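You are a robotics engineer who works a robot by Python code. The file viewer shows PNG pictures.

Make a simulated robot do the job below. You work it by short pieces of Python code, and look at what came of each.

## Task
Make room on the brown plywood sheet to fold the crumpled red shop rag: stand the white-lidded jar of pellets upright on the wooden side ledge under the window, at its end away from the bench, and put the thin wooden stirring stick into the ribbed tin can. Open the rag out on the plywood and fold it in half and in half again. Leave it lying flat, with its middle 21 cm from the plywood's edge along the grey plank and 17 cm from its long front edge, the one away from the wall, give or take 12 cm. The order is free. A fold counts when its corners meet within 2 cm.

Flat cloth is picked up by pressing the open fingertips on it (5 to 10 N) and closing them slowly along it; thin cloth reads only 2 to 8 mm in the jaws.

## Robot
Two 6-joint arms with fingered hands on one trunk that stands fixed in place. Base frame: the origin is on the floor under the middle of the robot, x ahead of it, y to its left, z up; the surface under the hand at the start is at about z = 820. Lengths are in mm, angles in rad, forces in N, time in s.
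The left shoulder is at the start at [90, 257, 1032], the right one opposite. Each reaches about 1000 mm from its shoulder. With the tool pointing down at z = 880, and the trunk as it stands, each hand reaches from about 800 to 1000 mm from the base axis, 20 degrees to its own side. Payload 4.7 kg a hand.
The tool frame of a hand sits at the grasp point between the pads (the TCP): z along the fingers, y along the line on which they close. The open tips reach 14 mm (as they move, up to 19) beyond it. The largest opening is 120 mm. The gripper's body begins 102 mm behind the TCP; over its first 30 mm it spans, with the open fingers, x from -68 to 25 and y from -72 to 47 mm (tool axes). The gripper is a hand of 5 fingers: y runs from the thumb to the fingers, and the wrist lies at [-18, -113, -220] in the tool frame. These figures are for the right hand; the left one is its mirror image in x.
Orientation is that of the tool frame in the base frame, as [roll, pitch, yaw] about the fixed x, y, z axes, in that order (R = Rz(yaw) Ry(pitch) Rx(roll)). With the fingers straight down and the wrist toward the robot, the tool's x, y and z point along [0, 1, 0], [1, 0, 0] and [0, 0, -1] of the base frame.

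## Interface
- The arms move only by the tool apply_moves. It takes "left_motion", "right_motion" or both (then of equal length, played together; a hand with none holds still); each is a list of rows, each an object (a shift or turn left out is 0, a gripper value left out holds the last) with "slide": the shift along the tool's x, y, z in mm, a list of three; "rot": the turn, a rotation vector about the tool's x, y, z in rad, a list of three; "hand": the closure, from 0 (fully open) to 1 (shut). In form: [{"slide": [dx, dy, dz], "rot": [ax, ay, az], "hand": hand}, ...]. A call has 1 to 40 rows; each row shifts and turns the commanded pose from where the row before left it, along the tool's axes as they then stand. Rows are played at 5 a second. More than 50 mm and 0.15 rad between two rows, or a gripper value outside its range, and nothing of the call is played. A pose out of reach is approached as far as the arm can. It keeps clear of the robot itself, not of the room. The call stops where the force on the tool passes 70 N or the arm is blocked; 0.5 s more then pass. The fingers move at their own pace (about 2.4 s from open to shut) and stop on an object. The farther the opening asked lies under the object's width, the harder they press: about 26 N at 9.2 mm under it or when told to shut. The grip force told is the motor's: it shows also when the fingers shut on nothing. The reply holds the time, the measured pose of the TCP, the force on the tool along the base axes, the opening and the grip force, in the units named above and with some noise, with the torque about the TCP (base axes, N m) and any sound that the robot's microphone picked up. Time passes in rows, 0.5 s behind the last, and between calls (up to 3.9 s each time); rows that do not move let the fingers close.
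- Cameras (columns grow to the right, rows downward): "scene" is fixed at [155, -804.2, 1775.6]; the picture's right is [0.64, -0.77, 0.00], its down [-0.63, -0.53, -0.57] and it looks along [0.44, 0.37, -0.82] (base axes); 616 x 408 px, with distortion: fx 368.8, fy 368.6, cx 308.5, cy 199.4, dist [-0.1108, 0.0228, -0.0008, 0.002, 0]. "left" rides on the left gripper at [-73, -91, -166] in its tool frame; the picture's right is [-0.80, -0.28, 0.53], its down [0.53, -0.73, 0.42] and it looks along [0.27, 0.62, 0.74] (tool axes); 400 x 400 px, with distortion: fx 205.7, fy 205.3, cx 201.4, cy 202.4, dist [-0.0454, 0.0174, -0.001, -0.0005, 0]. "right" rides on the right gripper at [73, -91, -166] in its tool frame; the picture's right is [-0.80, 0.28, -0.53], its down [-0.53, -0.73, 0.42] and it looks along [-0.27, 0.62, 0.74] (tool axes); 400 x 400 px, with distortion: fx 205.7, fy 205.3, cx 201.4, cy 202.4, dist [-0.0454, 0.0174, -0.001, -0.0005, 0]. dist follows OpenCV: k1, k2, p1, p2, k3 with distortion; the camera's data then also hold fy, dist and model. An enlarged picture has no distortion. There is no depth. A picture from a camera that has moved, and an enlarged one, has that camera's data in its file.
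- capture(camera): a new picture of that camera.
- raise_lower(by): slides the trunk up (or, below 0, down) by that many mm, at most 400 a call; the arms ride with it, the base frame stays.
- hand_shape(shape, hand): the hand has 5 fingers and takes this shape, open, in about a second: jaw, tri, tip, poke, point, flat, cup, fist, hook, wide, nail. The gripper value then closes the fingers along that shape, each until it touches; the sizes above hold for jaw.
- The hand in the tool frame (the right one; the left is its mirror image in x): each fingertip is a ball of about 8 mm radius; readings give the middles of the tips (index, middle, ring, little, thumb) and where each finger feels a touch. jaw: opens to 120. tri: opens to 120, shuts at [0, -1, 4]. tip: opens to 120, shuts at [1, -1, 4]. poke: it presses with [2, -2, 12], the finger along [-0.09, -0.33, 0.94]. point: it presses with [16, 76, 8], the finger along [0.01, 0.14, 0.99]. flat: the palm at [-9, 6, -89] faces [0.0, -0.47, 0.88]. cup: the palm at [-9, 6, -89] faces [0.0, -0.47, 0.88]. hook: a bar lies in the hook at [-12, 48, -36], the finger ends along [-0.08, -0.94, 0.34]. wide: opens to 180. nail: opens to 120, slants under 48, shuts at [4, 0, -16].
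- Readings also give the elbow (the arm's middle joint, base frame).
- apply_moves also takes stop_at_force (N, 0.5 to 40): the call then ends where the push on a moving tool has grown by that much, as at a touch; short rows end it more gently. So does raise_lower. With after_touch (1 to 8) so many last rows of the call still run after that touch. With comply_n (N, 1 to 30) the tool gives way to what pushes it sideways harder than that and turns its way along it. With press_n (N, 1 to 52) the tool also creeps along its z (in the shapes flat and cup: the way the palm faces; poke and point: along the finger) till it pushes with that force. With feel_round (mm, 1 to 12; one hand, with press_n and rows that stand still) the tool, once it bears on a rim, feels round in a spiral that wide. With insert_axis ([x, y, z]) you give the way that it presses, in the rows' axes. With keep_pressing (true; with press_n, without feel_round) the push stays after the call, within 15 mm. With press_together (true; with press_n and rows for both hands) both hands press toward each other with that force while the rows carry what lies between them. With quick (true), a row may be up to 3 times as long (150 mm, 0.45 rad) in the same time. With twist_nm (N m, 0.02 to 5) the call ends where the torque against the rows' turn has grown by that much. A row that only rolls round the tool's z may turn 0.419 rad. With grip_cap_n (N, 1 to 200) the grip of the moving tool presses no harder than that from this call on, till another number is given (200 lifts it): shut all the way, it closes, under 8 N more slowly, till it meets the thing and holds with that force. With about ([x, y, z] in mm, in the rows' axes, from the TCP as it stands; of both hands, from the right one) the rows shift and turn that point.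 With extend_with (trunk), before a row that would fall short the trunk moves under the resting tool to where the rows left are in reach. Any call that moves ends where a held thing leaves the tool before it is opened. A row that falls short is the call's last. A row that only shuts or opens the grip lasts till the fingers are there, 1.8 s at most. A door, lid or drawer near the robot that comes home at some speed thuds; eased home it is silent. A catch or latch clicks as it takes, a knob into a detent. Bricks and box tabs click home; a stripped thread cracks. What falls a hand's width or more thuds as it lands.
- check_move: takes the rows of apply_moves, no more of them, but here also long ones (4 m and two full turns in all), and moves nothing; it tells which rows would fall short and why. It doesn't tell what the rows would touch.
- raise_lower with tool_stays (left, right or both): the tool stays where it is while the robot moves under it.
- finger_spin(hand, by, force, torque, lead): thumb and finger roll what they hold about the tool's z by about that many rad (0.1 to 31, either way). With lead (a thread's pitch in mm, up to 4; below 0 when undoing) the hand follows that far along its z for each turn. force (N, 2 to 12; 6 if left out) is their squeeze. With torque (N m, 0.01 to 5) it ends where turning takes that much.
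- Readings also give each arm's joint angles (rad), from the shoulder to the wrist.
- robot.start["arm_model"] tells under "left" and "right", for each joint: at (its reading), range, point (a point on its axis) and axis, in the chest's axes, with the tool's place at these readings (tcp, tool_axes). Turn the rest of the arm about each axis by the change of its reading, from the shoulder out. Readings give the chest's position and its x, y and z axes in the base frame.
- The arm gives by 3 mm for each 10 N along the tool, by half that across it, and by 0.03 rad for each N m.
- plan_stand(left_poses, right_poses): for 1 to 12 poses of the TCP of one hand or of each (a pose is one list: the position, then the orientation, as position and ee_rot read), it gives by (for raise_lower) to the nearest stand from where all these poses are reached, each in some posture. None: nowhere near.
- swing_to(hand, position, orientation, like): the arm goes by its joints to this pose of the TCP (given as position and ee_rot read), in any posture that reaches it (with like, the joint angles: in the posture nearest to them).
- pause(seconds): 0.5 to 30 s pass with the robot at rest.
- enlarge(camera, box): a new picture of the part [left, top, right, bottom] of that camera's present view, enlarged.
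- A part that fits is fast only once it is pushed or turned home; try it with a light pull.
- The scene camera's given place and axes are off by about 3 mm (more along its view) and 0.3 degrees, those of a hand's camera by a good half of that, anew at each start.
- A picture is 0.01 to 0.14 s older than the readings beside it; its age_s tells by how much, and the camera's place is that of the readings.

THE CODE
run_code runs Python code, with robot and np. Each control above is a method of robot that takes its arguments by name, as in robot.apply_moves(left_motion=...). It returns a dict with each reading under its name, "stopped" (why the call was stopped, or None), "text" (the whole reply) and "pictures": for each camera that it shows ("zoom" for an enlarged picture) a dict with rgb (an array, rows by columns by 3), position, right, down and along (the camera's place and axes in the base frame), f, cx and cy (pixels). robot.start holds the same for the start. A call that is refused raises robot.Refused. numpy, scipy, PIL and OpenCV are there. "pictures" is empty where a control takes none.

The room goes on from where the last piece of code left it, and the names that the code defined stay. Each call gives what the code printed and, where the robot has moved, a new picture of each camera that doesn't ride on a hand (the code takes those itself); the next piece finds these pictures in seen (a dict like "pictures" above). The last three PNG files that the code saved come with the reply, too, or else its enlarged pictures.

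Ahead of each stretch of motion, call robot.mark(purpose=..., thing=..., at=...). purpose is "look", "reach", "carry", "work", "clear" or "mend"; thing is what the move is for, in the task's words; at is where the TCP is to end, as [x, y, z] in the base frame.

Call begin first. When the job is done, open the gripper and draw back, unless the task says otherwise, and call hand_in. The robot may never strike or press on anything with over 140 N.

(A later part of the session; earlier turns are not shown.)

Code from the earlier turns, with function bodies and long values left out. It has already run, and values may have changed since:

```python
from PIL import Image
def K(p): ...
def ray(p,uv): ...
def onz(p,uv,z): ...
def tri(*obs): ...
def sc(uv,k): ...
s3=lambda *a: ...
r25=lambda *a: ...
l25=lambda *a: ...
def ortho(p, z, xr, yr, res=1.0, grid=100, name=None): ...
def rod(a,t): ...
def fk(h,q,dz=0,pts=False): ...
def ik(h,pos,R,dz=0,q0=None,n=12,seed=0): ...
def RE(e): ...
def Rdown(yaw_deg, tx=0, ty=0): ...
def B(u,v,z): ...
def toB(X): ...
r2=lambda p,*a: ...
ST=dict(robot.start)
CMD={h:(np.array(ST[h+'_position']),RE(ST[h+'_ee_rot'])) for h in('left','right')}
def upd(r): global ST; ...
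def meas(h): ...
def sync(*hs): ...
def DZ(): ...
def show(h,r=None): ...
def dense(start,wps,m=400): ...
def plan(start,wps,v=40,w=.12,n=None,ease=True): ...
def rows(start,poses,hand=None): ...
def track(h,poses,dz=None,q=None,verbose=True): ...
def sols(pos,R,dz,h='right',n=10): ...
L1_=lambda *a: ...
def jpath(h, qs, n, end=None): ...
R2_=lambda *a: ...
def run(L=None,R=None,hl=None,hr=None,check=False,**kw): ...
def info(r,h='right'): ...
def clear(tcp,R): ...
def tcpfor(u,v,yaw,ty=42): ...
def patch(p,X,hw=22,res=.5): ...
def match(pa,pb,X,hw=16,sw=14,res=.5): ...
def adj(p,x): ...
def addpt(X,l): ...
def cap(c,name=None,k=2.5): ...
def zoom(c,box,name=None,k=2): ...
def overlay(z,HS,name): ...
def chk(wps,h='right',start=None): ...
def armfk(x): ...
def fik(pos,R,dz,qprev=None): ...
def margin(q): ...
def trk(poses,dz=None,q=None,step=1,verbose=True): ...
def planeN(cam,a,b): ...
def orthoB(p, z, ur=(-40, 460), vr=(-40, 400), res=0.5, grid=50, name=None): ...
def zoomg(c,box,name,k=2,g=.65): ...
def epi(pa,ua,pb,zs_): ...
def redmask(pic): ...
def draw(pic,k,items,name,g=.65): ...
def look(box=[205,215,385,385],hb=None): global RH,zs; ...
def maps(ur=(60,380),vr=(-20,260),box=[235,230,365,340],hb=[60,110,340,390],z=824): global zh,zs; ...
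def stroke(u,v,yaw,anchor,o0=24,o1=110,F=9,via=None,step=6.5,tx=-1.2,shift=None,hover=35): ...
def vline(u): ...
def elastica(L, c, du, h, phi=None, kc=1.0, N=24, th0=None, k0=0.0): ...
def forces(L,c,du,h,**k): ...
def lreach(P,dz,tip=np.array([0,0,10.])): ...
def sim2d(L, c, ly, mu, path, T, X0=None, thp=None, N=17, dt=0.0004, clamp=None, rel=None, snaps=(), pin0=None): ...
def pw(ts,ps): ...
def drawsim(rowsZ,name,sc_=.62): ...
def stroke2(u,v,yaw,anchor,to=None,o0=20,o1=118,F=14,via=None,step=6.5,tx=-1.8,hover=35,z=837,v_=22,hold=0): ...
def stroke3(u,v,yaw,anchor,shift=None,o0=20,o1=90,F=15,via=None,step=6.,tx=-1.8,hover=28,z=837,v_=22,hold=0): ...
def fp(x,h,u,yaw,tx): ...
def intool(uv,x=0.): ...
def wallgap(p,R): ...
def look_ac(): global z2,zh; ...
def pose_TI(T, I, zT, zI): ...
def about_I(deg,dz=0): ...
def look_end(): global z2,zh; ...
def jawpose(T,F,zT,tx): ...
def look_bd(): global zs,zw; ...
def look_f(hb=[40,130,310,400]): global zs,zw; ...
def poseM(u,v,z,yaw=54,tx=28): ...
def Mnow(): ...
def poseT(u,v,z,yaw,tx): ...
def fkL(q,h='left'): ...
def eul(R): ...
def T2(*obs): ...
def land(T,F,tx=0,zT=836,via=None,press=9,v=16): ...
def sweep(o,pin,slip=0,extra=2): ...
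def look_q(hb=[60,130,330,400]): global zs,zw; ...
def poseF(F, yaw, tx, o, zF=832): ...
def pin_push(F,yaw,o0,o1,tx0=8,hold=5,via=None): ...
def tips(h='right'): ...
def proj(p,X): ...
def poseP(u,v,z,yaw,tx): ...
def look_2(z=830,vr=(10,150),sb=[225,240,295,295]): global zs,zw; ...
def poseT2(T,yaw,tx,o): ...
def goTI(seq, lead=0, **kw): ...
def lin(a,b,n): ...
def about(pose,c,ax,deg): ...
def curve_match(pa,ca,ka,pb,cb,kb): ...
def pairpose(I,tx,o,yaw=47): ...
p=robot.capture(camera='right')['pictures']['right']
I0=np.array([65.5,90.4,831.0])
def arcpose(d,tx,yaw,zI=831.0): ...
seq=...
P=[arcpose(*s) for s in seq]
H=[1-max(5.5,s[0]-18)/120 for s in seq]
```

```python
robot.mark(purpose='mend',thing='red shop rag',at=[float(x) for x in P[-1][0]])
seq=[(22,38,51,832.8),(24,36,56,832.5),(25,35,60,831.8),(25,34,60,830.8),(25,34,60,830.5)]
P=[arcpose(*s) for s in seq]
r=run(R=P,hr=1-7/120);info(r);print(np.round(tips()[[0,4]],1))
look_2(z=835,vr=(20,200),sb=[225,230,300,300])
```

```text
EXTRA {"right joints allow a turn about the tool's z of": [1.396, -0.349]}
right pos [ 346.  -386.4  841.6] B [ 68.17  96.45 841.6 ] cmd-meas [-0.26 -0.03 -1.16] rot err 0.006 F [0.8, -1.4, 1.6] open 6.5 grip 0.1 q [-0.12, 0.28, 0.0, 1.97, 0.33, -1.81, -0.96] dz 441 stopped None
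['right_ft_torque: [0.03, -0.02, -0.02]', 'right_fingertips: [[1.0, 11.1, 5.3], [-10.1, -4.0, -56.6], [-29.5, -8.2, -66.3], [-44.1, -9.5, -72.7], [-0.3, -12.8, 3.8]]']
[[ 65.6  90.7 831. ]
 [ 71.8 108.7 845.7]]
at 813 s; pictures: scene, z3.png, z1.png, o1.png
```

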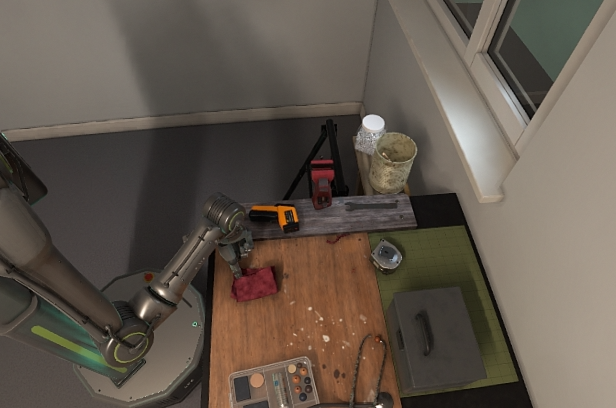

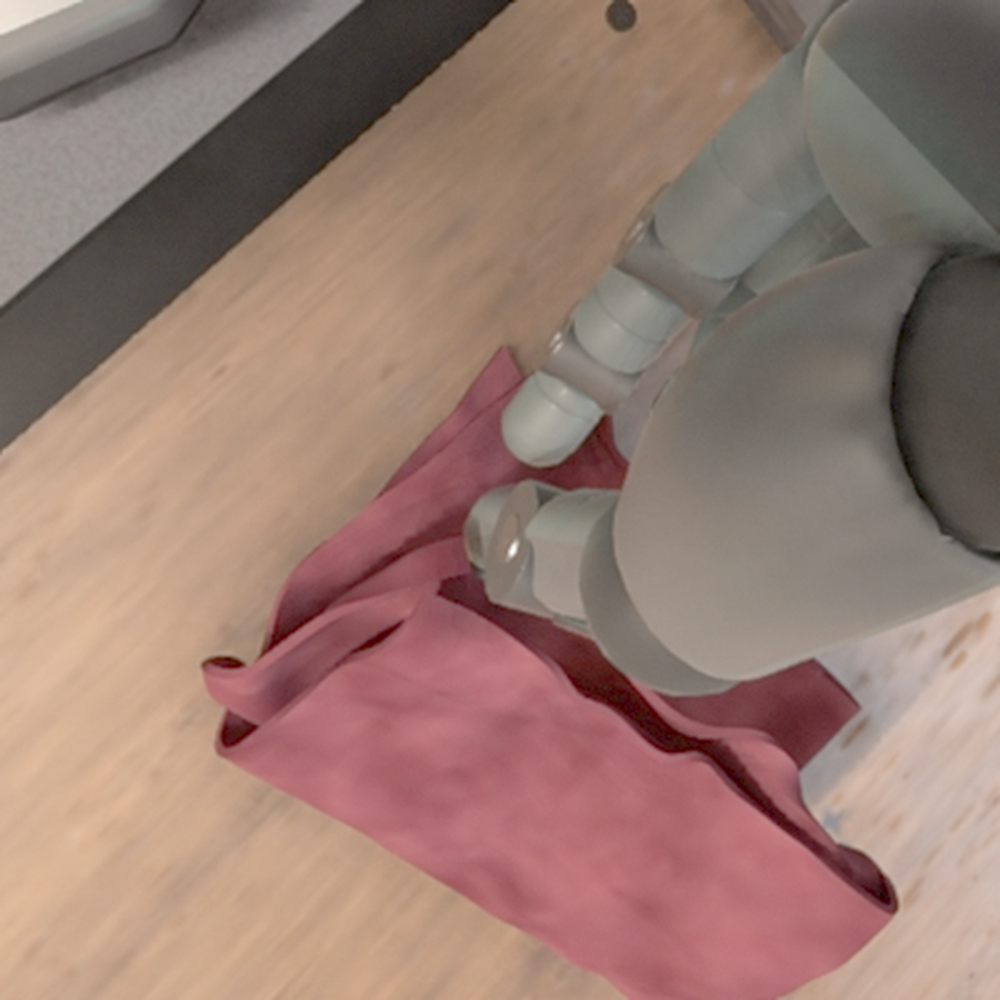

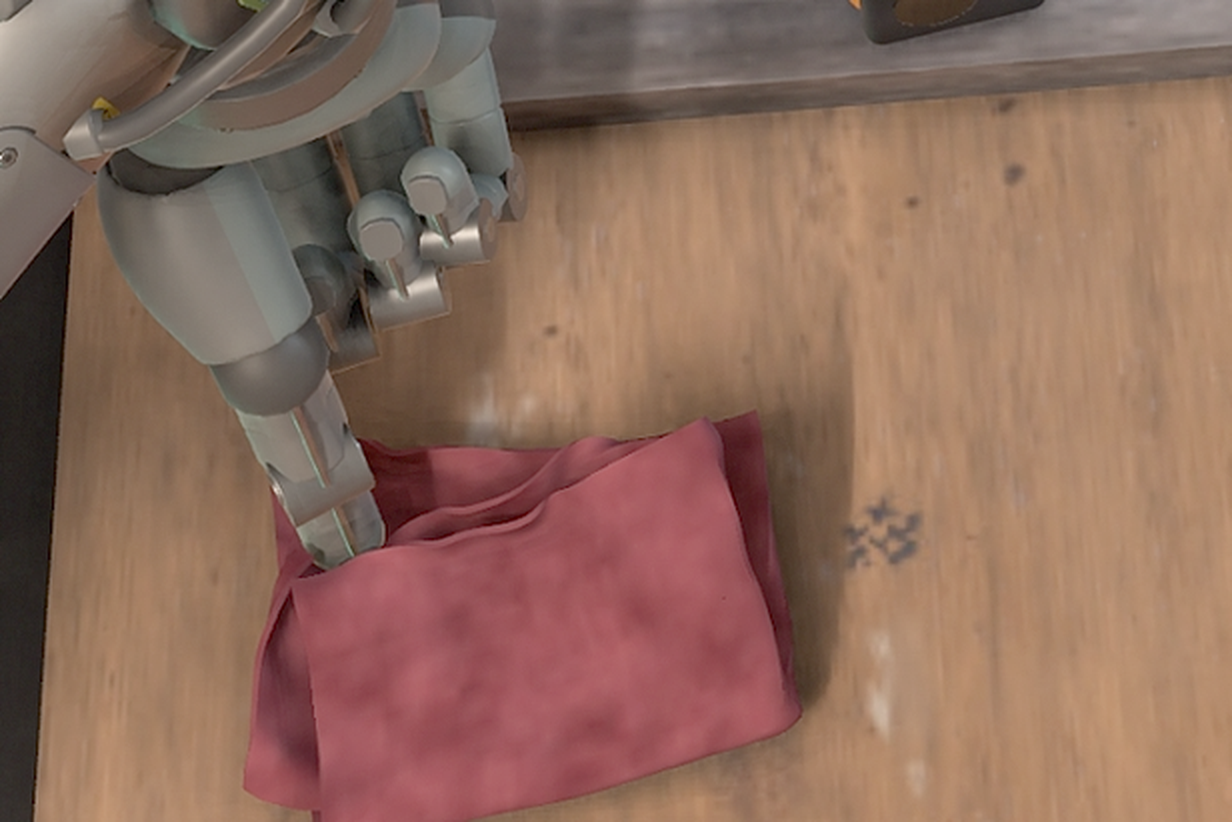

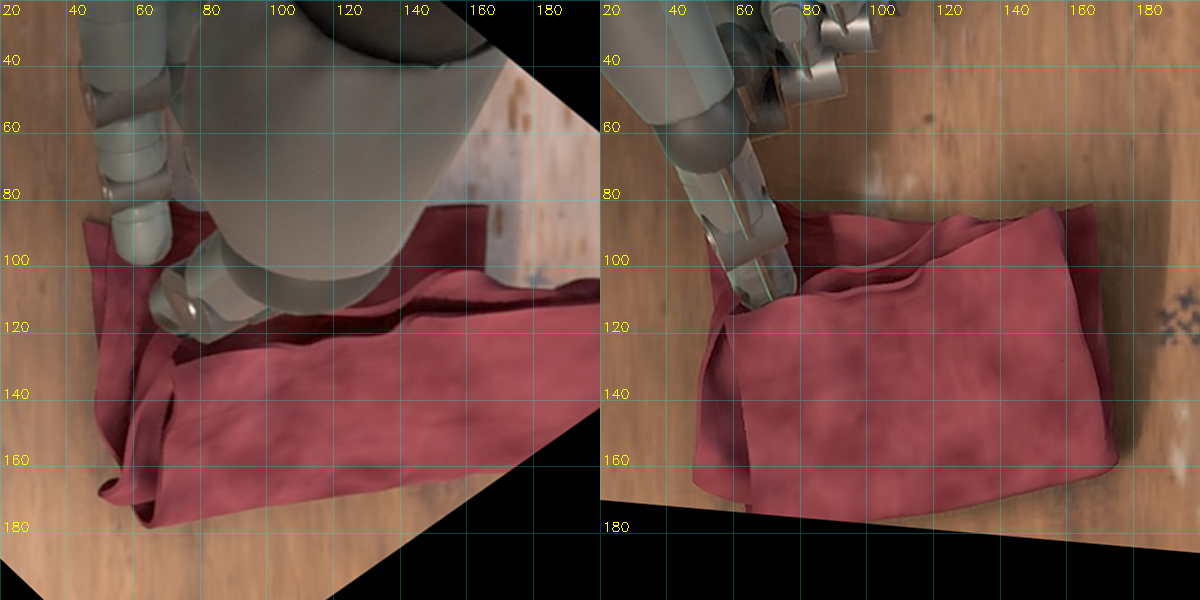

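```python
zI=829.6
seq=[(25,31,60,zI),(29,29,60,zI),(34,29,60,zI),(40,30,60,zI),(46,32,60,zI),(53,33.5,60,zI),(60,33.5,60,zI),(67,33,60,zI),(74,31.5,60,zI),(81,30,60,zI),(88,27.5,60,zI),(94,25,60,zI),(98,23,60,zI)]
P=[arcpose(*s) for s in seq];H=[1-(s[0]-18)/120 for s in seq]
r=run(R=P,hr=H);info(r);print(np.round(tips()[[0,4]],1))
look_2(z=835,vr=(40,260),sb=[220,235,305,320])
```

```text
EXTRA {"right joints allow a turn about the tool's z of": [2.967, -0.698]}
right pos [ 326.6 -417.1  854. ] B [ 76.16 131.88 854.  ] cmd-meas [ 1.46  0.04 -1.66] rot err 0.010 F [-0.6, -2.1, 11.0] open 81.7 grip 0.1 q [-0.22, 0.51, 0.0, 2.02, 0.71, -1.58, -0.88] dz 440 stopped None
['right_ft_torque: [0.36, -0.23, -0.05]', 'right_fingertips: [[-1.2, 51.8, 3.8], [-10.1, -4.0, -56.6], [-29.5, -8.2, -66.3], [-43.1, -10.2, -73.8], [0.0, -49.6, 4.0]]']
[[ 65.3  86.7 830.7]
 [ 88.4 177.6 869.2]]
at 816 s; pictures: scene, z3.png, z1.png, o1.png
```

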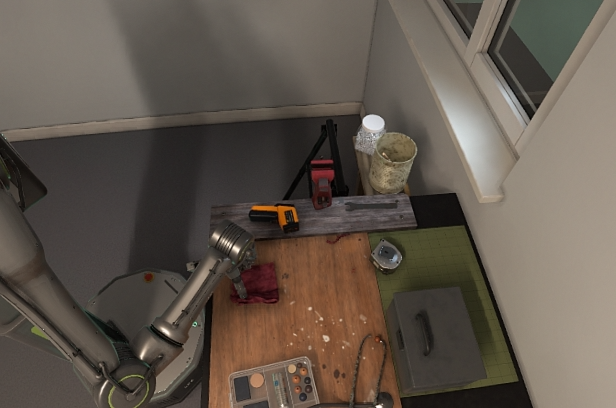

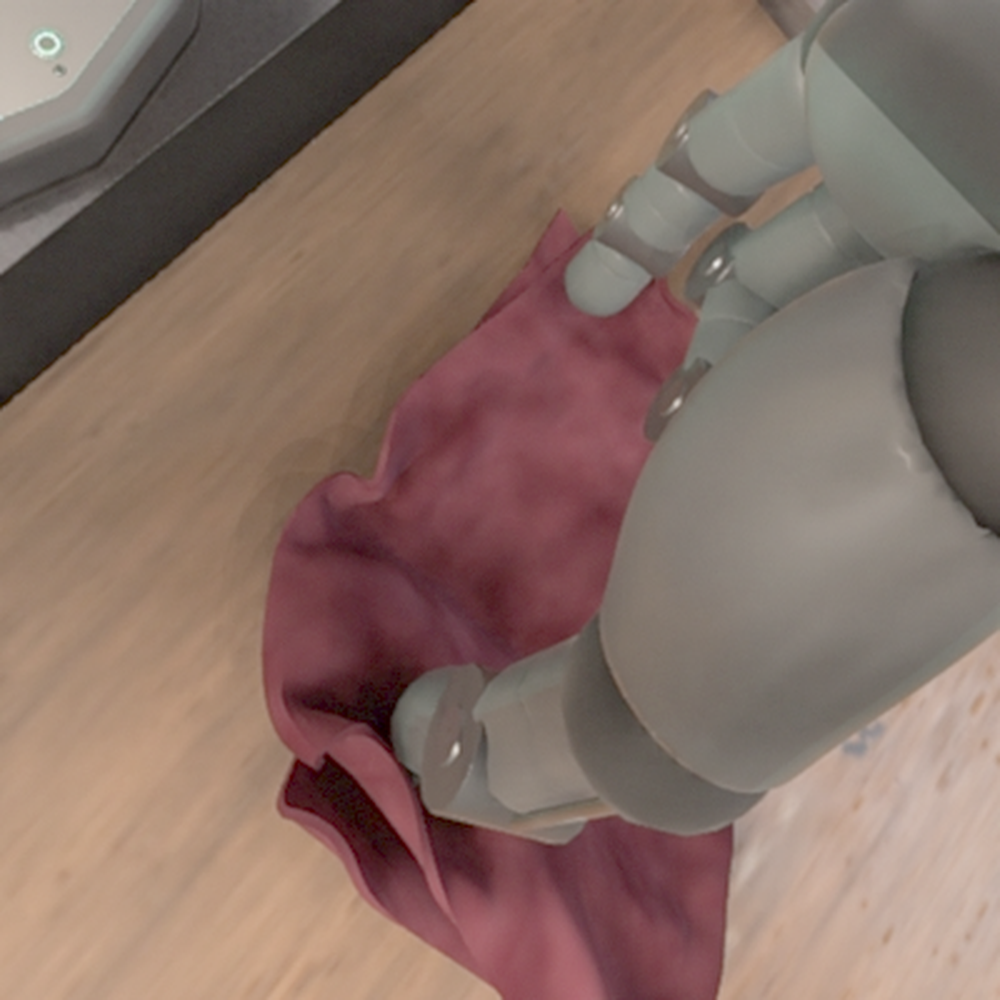

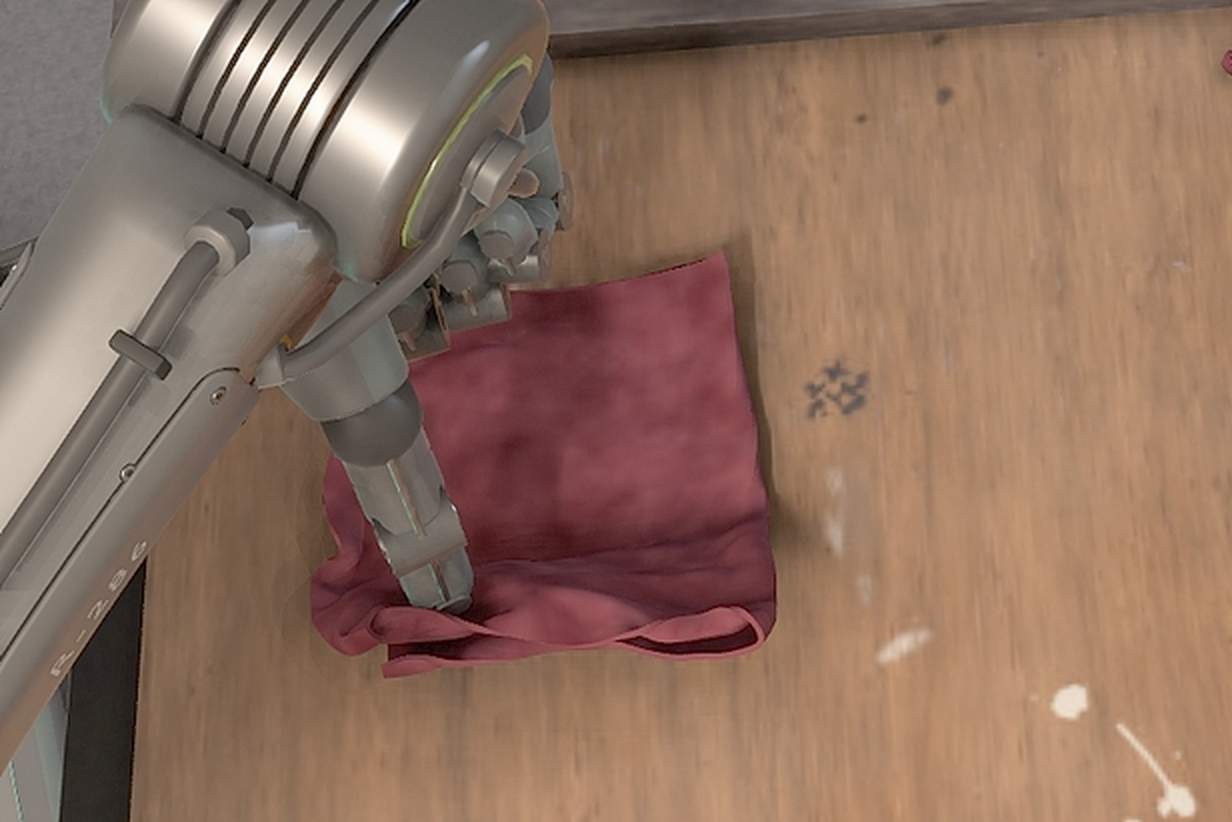

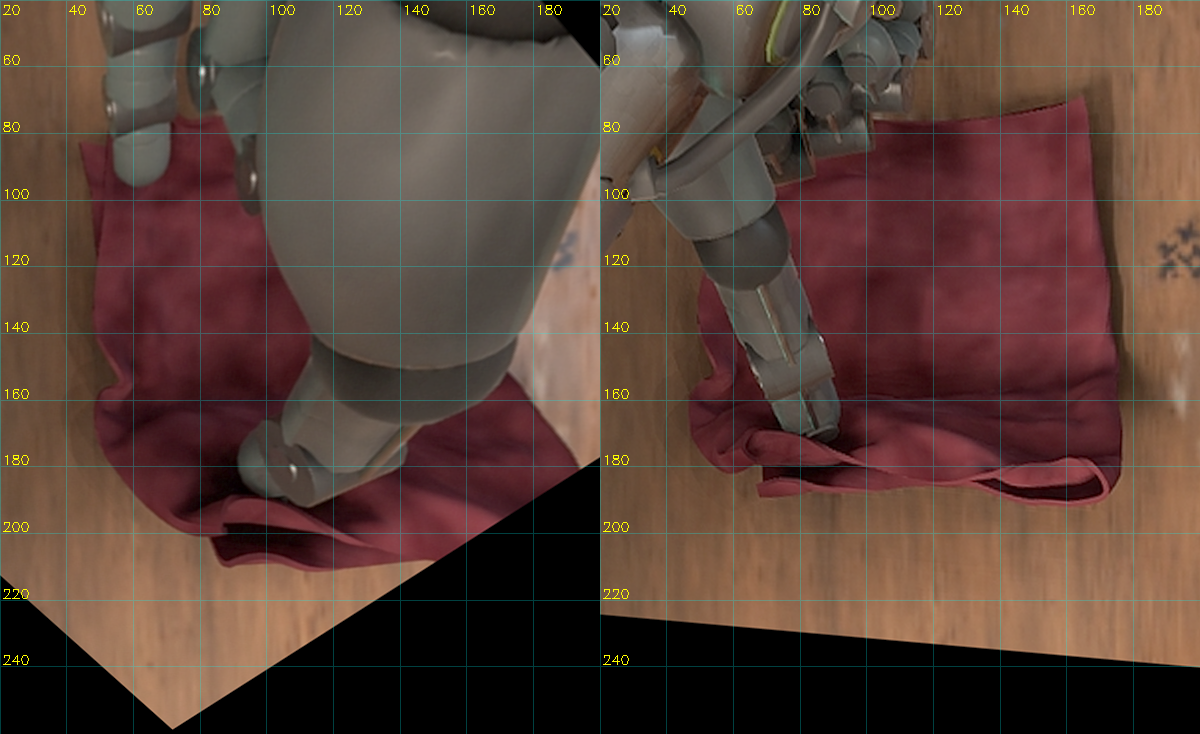

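```python
zI=830.8
seq=[(102,21,60,zI),(106,18.5,60,zI),(109,15.5,60,zI),(112,12.5,60,zI),(114,9.5,60,zI),(115,7,60,zI),(116,4.5,60,zI),(116,2.5,60,zI),(116,1,60,zI),(116,0,60,zI),(116,-.5,60,zI)]
P=[arcpose(*s) for s in seq];H=[1-(s[0]-18)/120 for s in seq]
r=run(R=P,hr=H);info(r);print(np.round(tips()[[0,4]],1))
look_2(z=826,vr=(40,260),sb=[220,240,305,325])
```

```text
EXTRA {"right joints allow a turn about the tool's z of": [2.967, -1.222]}
right pos [ 320.7 -429.6  836.1] B [ 80.82 144.89 836.1 ] cmd-meas [ 0.07 -0.09 -1.29] rot err 0.006 F [-0.5, -0.2, 3.3] open 97.5 grip 5.7 q [-0.35, 0.69, 0.0, 1.83, 1.26, -1.11, -1.18] dz 440 stopped None
['right_ft_torque: [-0.03, 0.06, 0.03]', 'right_fingertips: [[0.1, 57.7, 5.7], [-10.1, -4.0, -56.6], [-29.5, -8.2, -66.3], [-43.1, -10.2, -73.8], [-0.2, -58.4, 2.8]]']
[[ 65.7  89.2 830.6]
 [ 96.2 201.2 833.1]]
at 819 s; pictures: scene, z3.png, z1.png, o1.png
```

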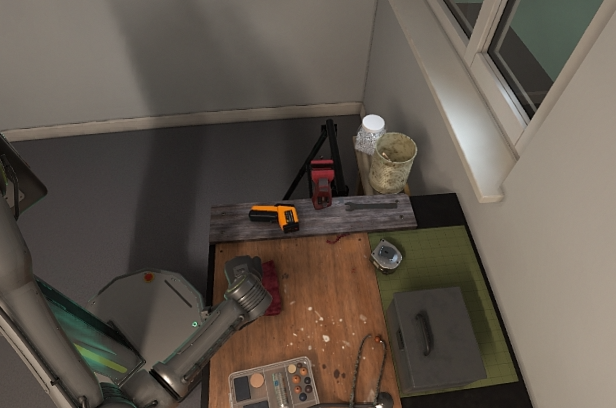

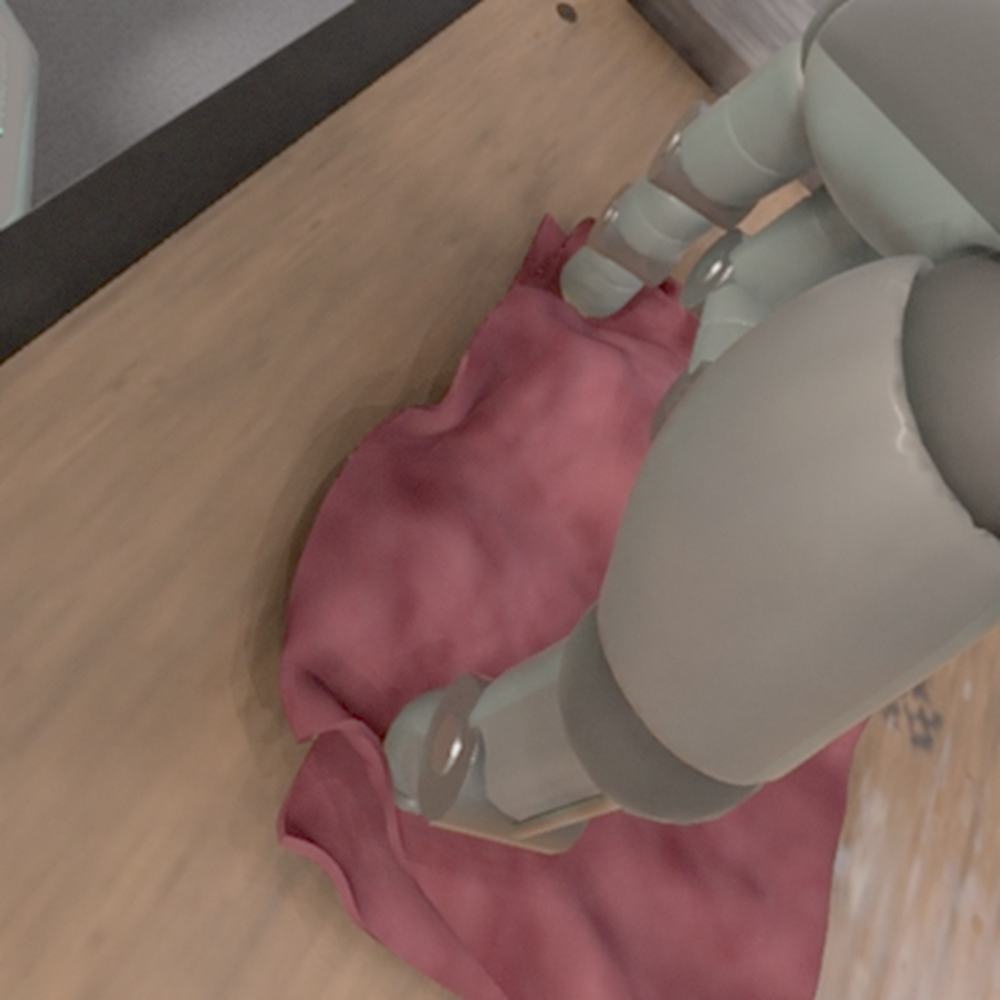

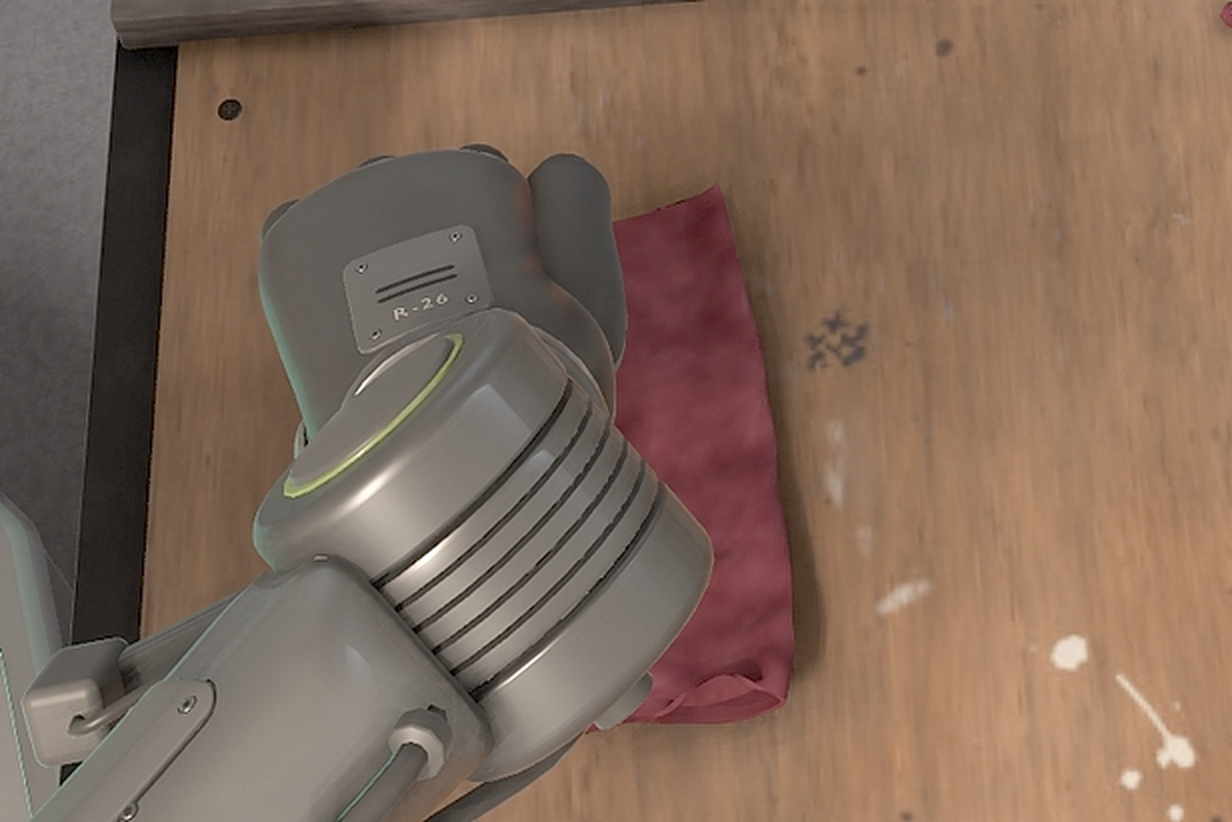

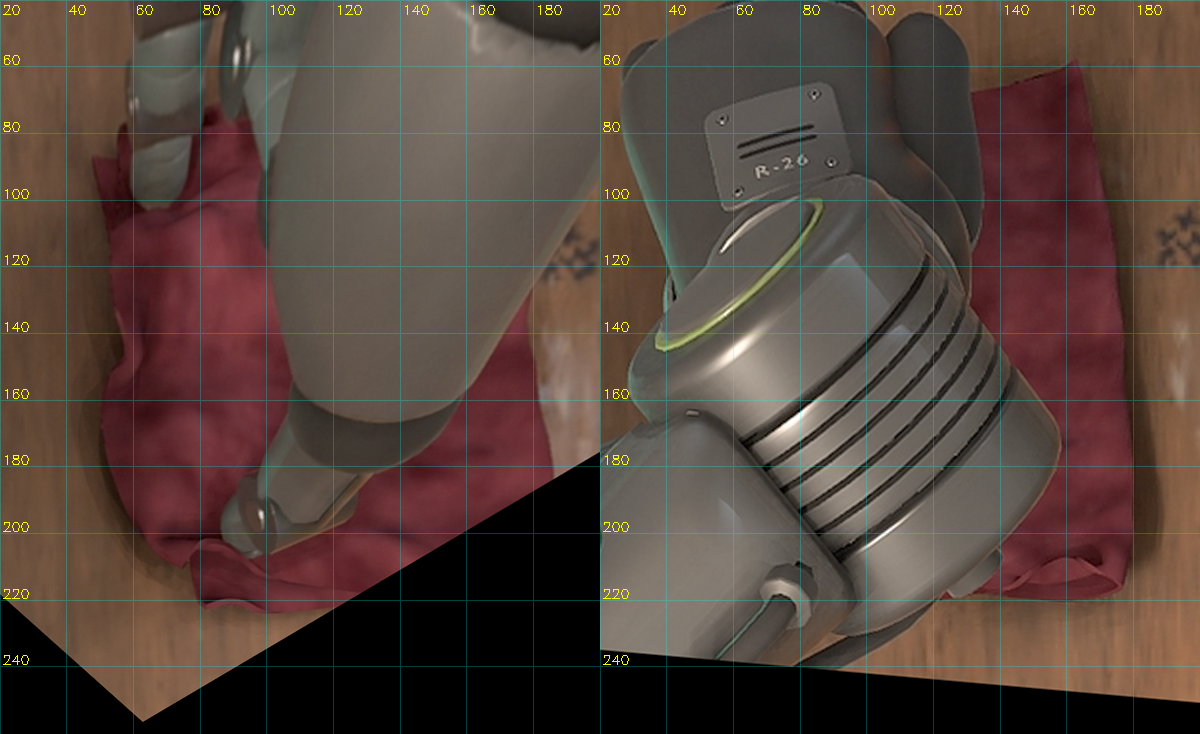

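```python
zI=830.6
seq=[(121,-.5,60,zI),(126,-.5,60,zI),(130,-.5,60,zI),(132,-.5,60,zI),(132,-.5,60,zI)]
P=[arcpose(*s) for s in seq];H=[1-(s[0]-18)/120 for s in seq]
r=run(R=P,hr=H);info(r);print(np.round(tips()[[0,4]],1))
look_2(z=826,vr=(40,260),sb=[220,240,305,325])
```

```text
EXTRA {"right joints allow a turn about the tool's z of": [2.967, -1.222]}
right pos [ 317.9 -437.1  834.5] B [ 84.15 152.17 834.5 ] cmd-meas [-1.13  0.48  0.04] rot err 0.006 F [-0.5, 1.0, 1.2] open 108.4 grip 0.0 q [-0.36, 0.7, 0.0, 1.82, 1.29, -1.1, -1.19] dz 440 stopped None
['right_ft_torque: [-0.04, 0.04, 0.04]', 'right_fingertips: [[0.3, 65.9, 3.7], [-10.1, -4.0, -56.6], [-28.4, -7.3, -66.2], [-44.0, -8.5, -74.0], [-0.4, -70.1, 1.3]]']
[[ 66.7  88.6 831. ]
 [102.7 219.8 832.9]]
at 821 s; pictures: scene, z3.png, z1.png, o1.png
```

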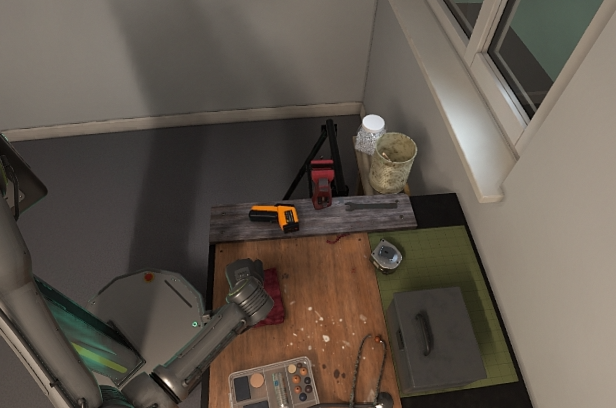

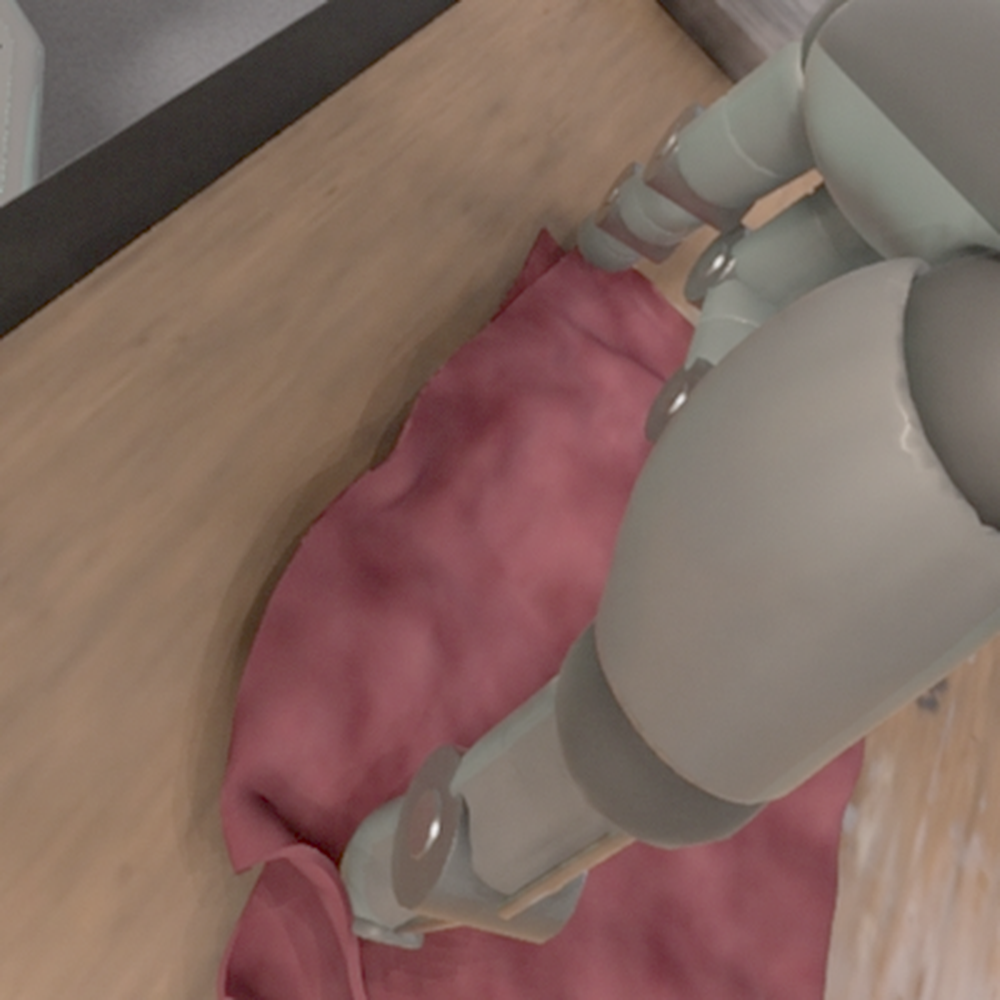

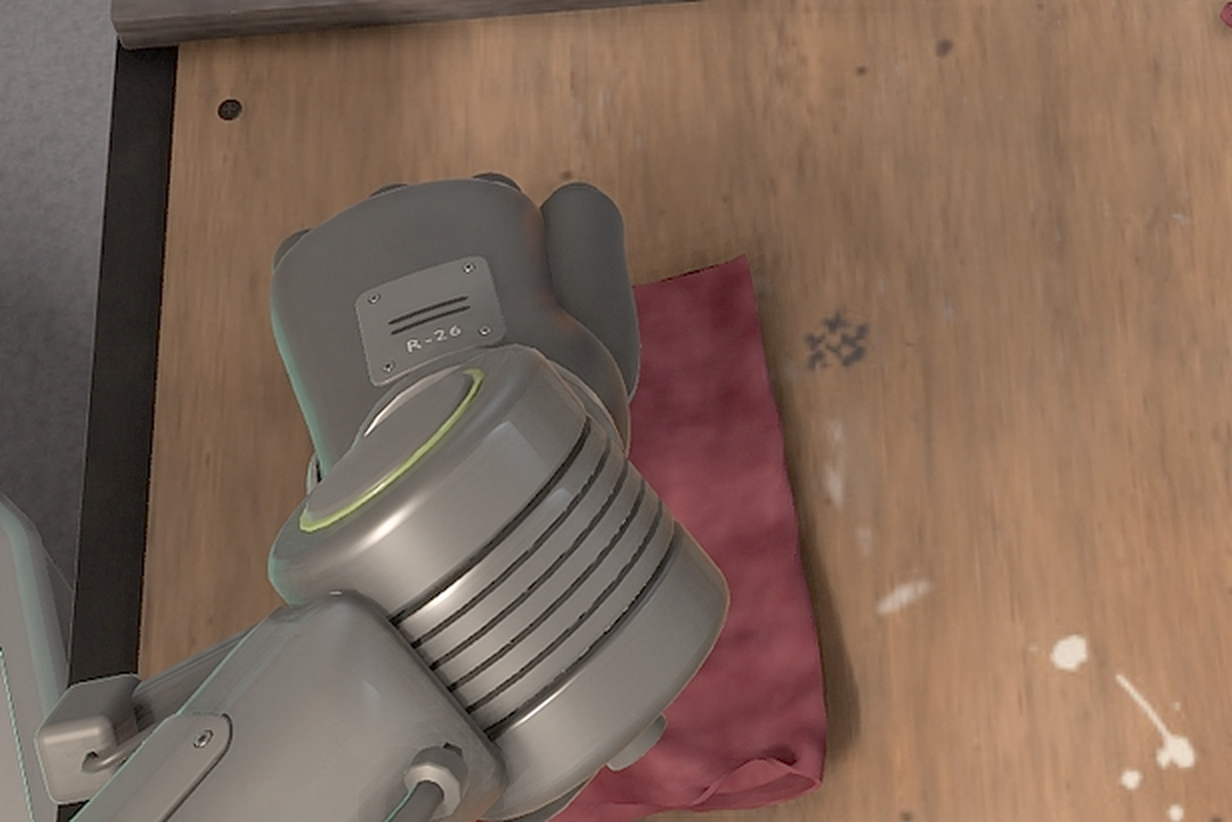

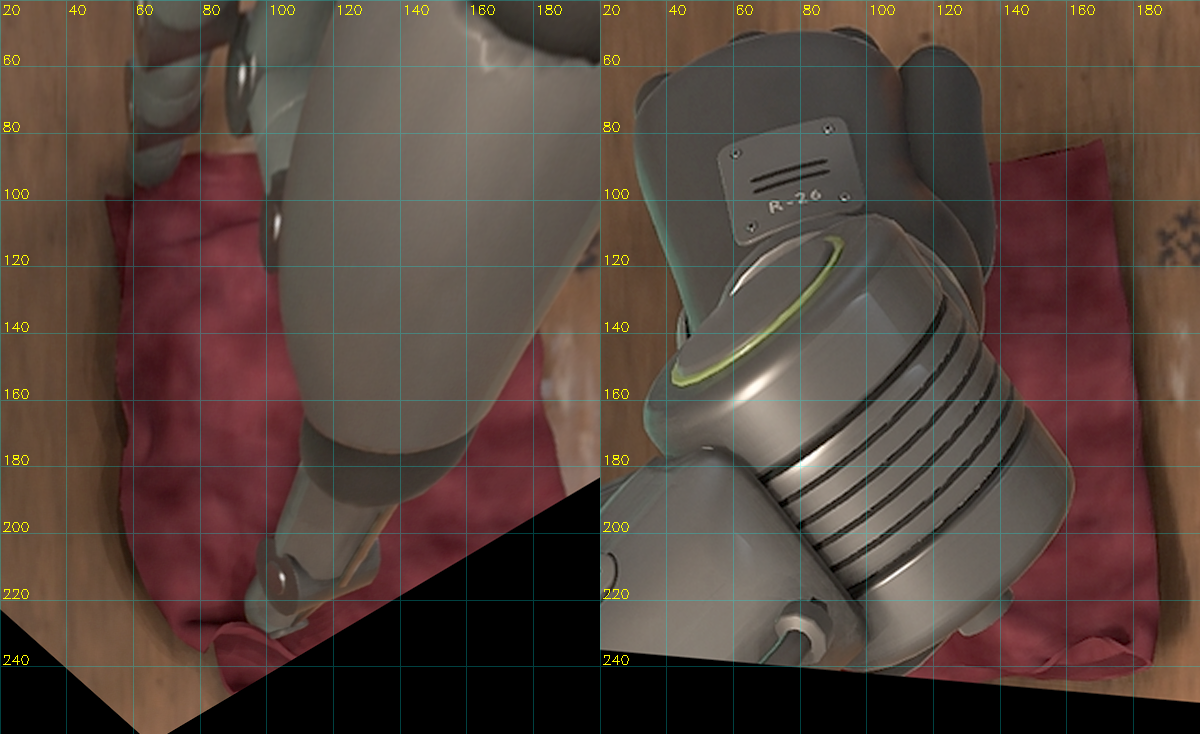

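```python
r=upd(robot.pause(seconds=5));info(r)
sync('right');p0,R0=CMD['right']
goal=(B(92,200,890),Rdown(50,tx=22))
robot.mark(purpose='reach',thing='red shop rag',at=[float(x) for x in goal[0]])
P=plan(CMD['right'],[(p0+[0,0,22],R0),(B(88,175,880),Rdown(55,tx=10)),goal],v=14,w=.08)
print(len(P))
H=[1-114/120]*3+list(1-np.linspace(108,36,len(P)-3)/120)
r=run(R=P,hr=H);info(r);print(np.round(tips()[[0,4]],1))
zw=zoomg('right',[70,150,320,400],'z3.png',2.5,.5)
zs=zoomg('scene',[215,245,310,335],'z1.png',2.,.6)
Image.fromarray(np.hstack([orthoB(p,826,(20,220),(60,280),res=.33,grid=20) for p in (zw,zs)])).save('o1.png')
```

```text
['right_ft_torque: [-0.11, 0.06, 0.01]', 'right_fingertips: [[0.1, 65.5, 3.9], [-10.1, -4.0, -56.6], [-28.4, -7.3, -66.2], [-44.0, -8.5, -74.0], [-0.5, -64.7, 3.1]]']
9
EXTRA {"right joints allow a turn about the tool's z of": [2.618, -0.873]}
right pos [ 288.4 -477.5  888.9] B [ 91.85 201.6  888.9 ] cmd-meas [1.23 1.02 1.1 ] rot err 0.005 F [0.6, -0.2, 0.4] open 43.0 grip 11.8 q [-0.35, 0.78, 0.0, 2.08, 0.9, -1.38, -0.64] dz 441 stopped None
['right_ft_torque: [0.02, 0.04, 0.04]', 'right_fingertips: [[0.3, 29.0, 3.8], [-11.3, -4.6, -56.0], [-29.3, -8.3, -65.9], [-43.2, -9.7, -74.5], [0.3, -30.8, 3.5]]']
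[[ 89.4 176.2 874.6]
 [ 94.1 231.4 897.1]]
at 829 s; pictures: scene, z3.png, z1.png, o1.png
```

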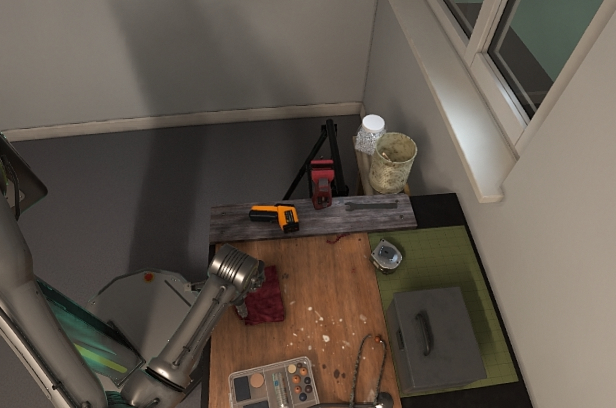

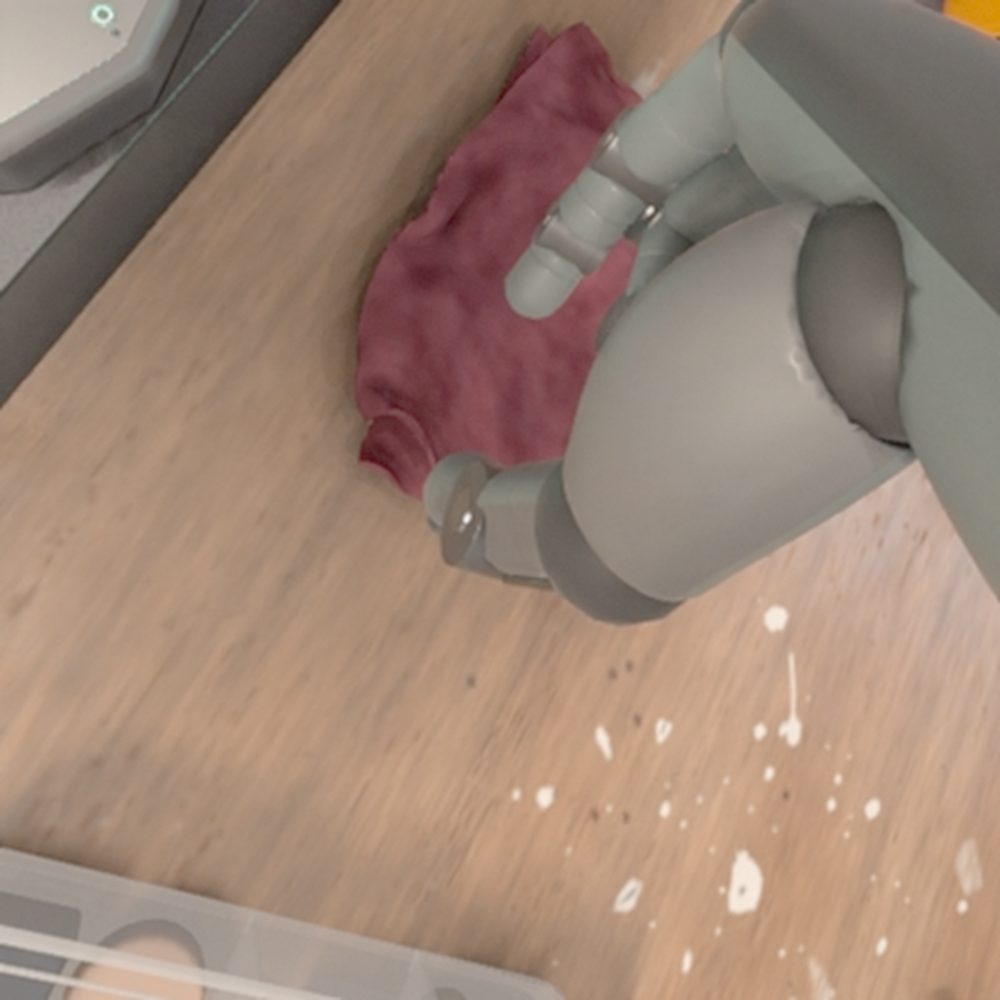

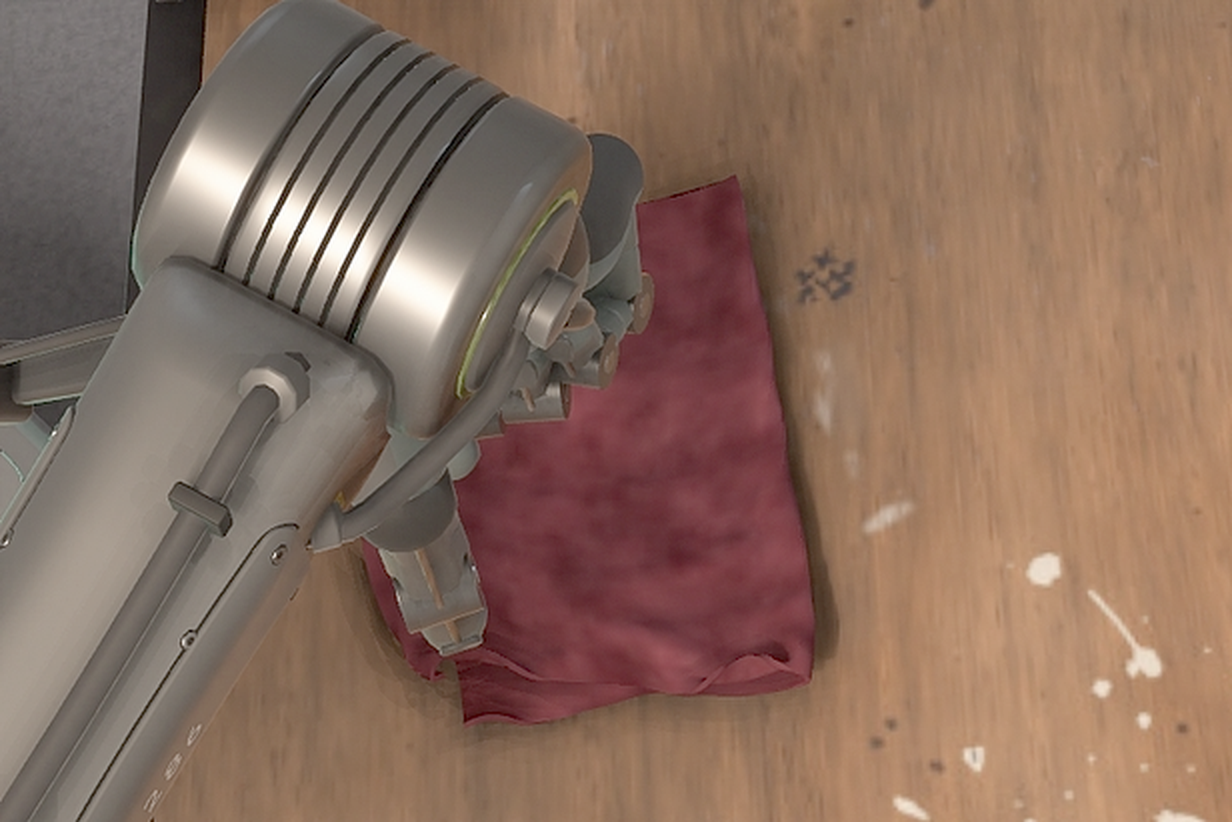

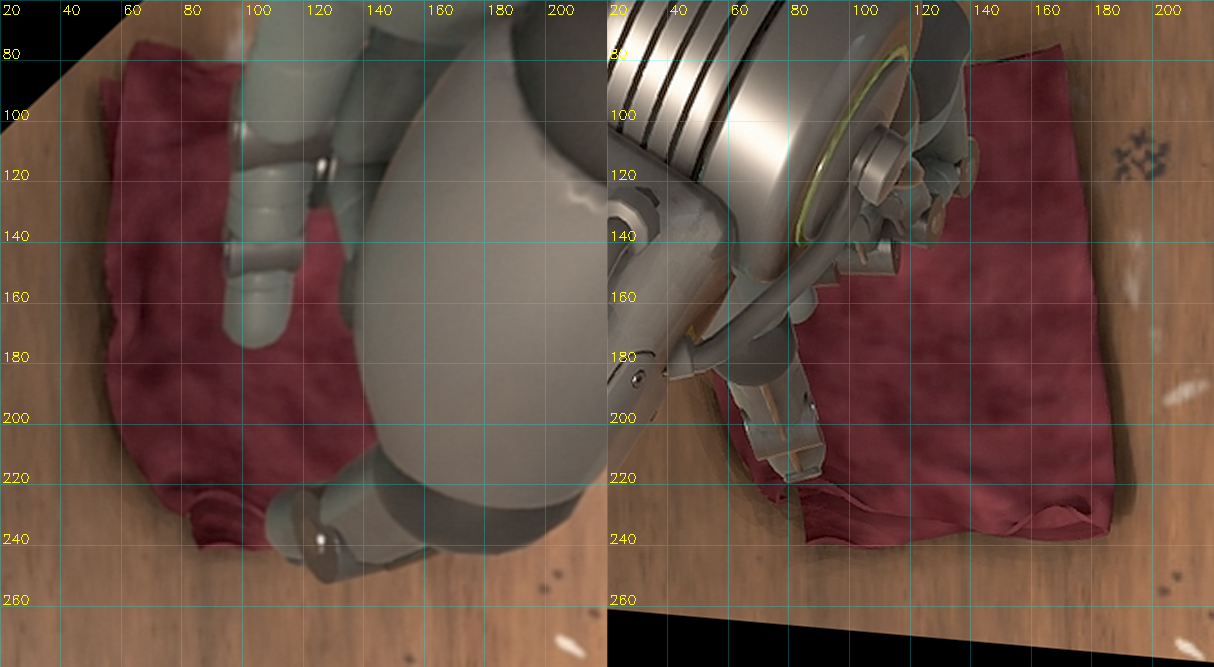

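```python
zw=zoomg('right',[140,225,220,305],'z3.png',2.5,.5)
zs=zoomg('scene',[235,303,295,333],'z1.png',2.,.6)
zw2=zoomg('right',[170,140,250,220],'z2.png',2.5,.5)
print(zw['rgb'].shape,zs['rgb'].shape,np.round(toB(zw['position']),0),np.round(toB(zs['position']),0))
```

```text
(400, 400, 3) (411, 616, 3) [  19.  232. 1077.] [ 228.  524. 1776.]
at 829 s; pictures: z3.png, z1.png, z2.png
```

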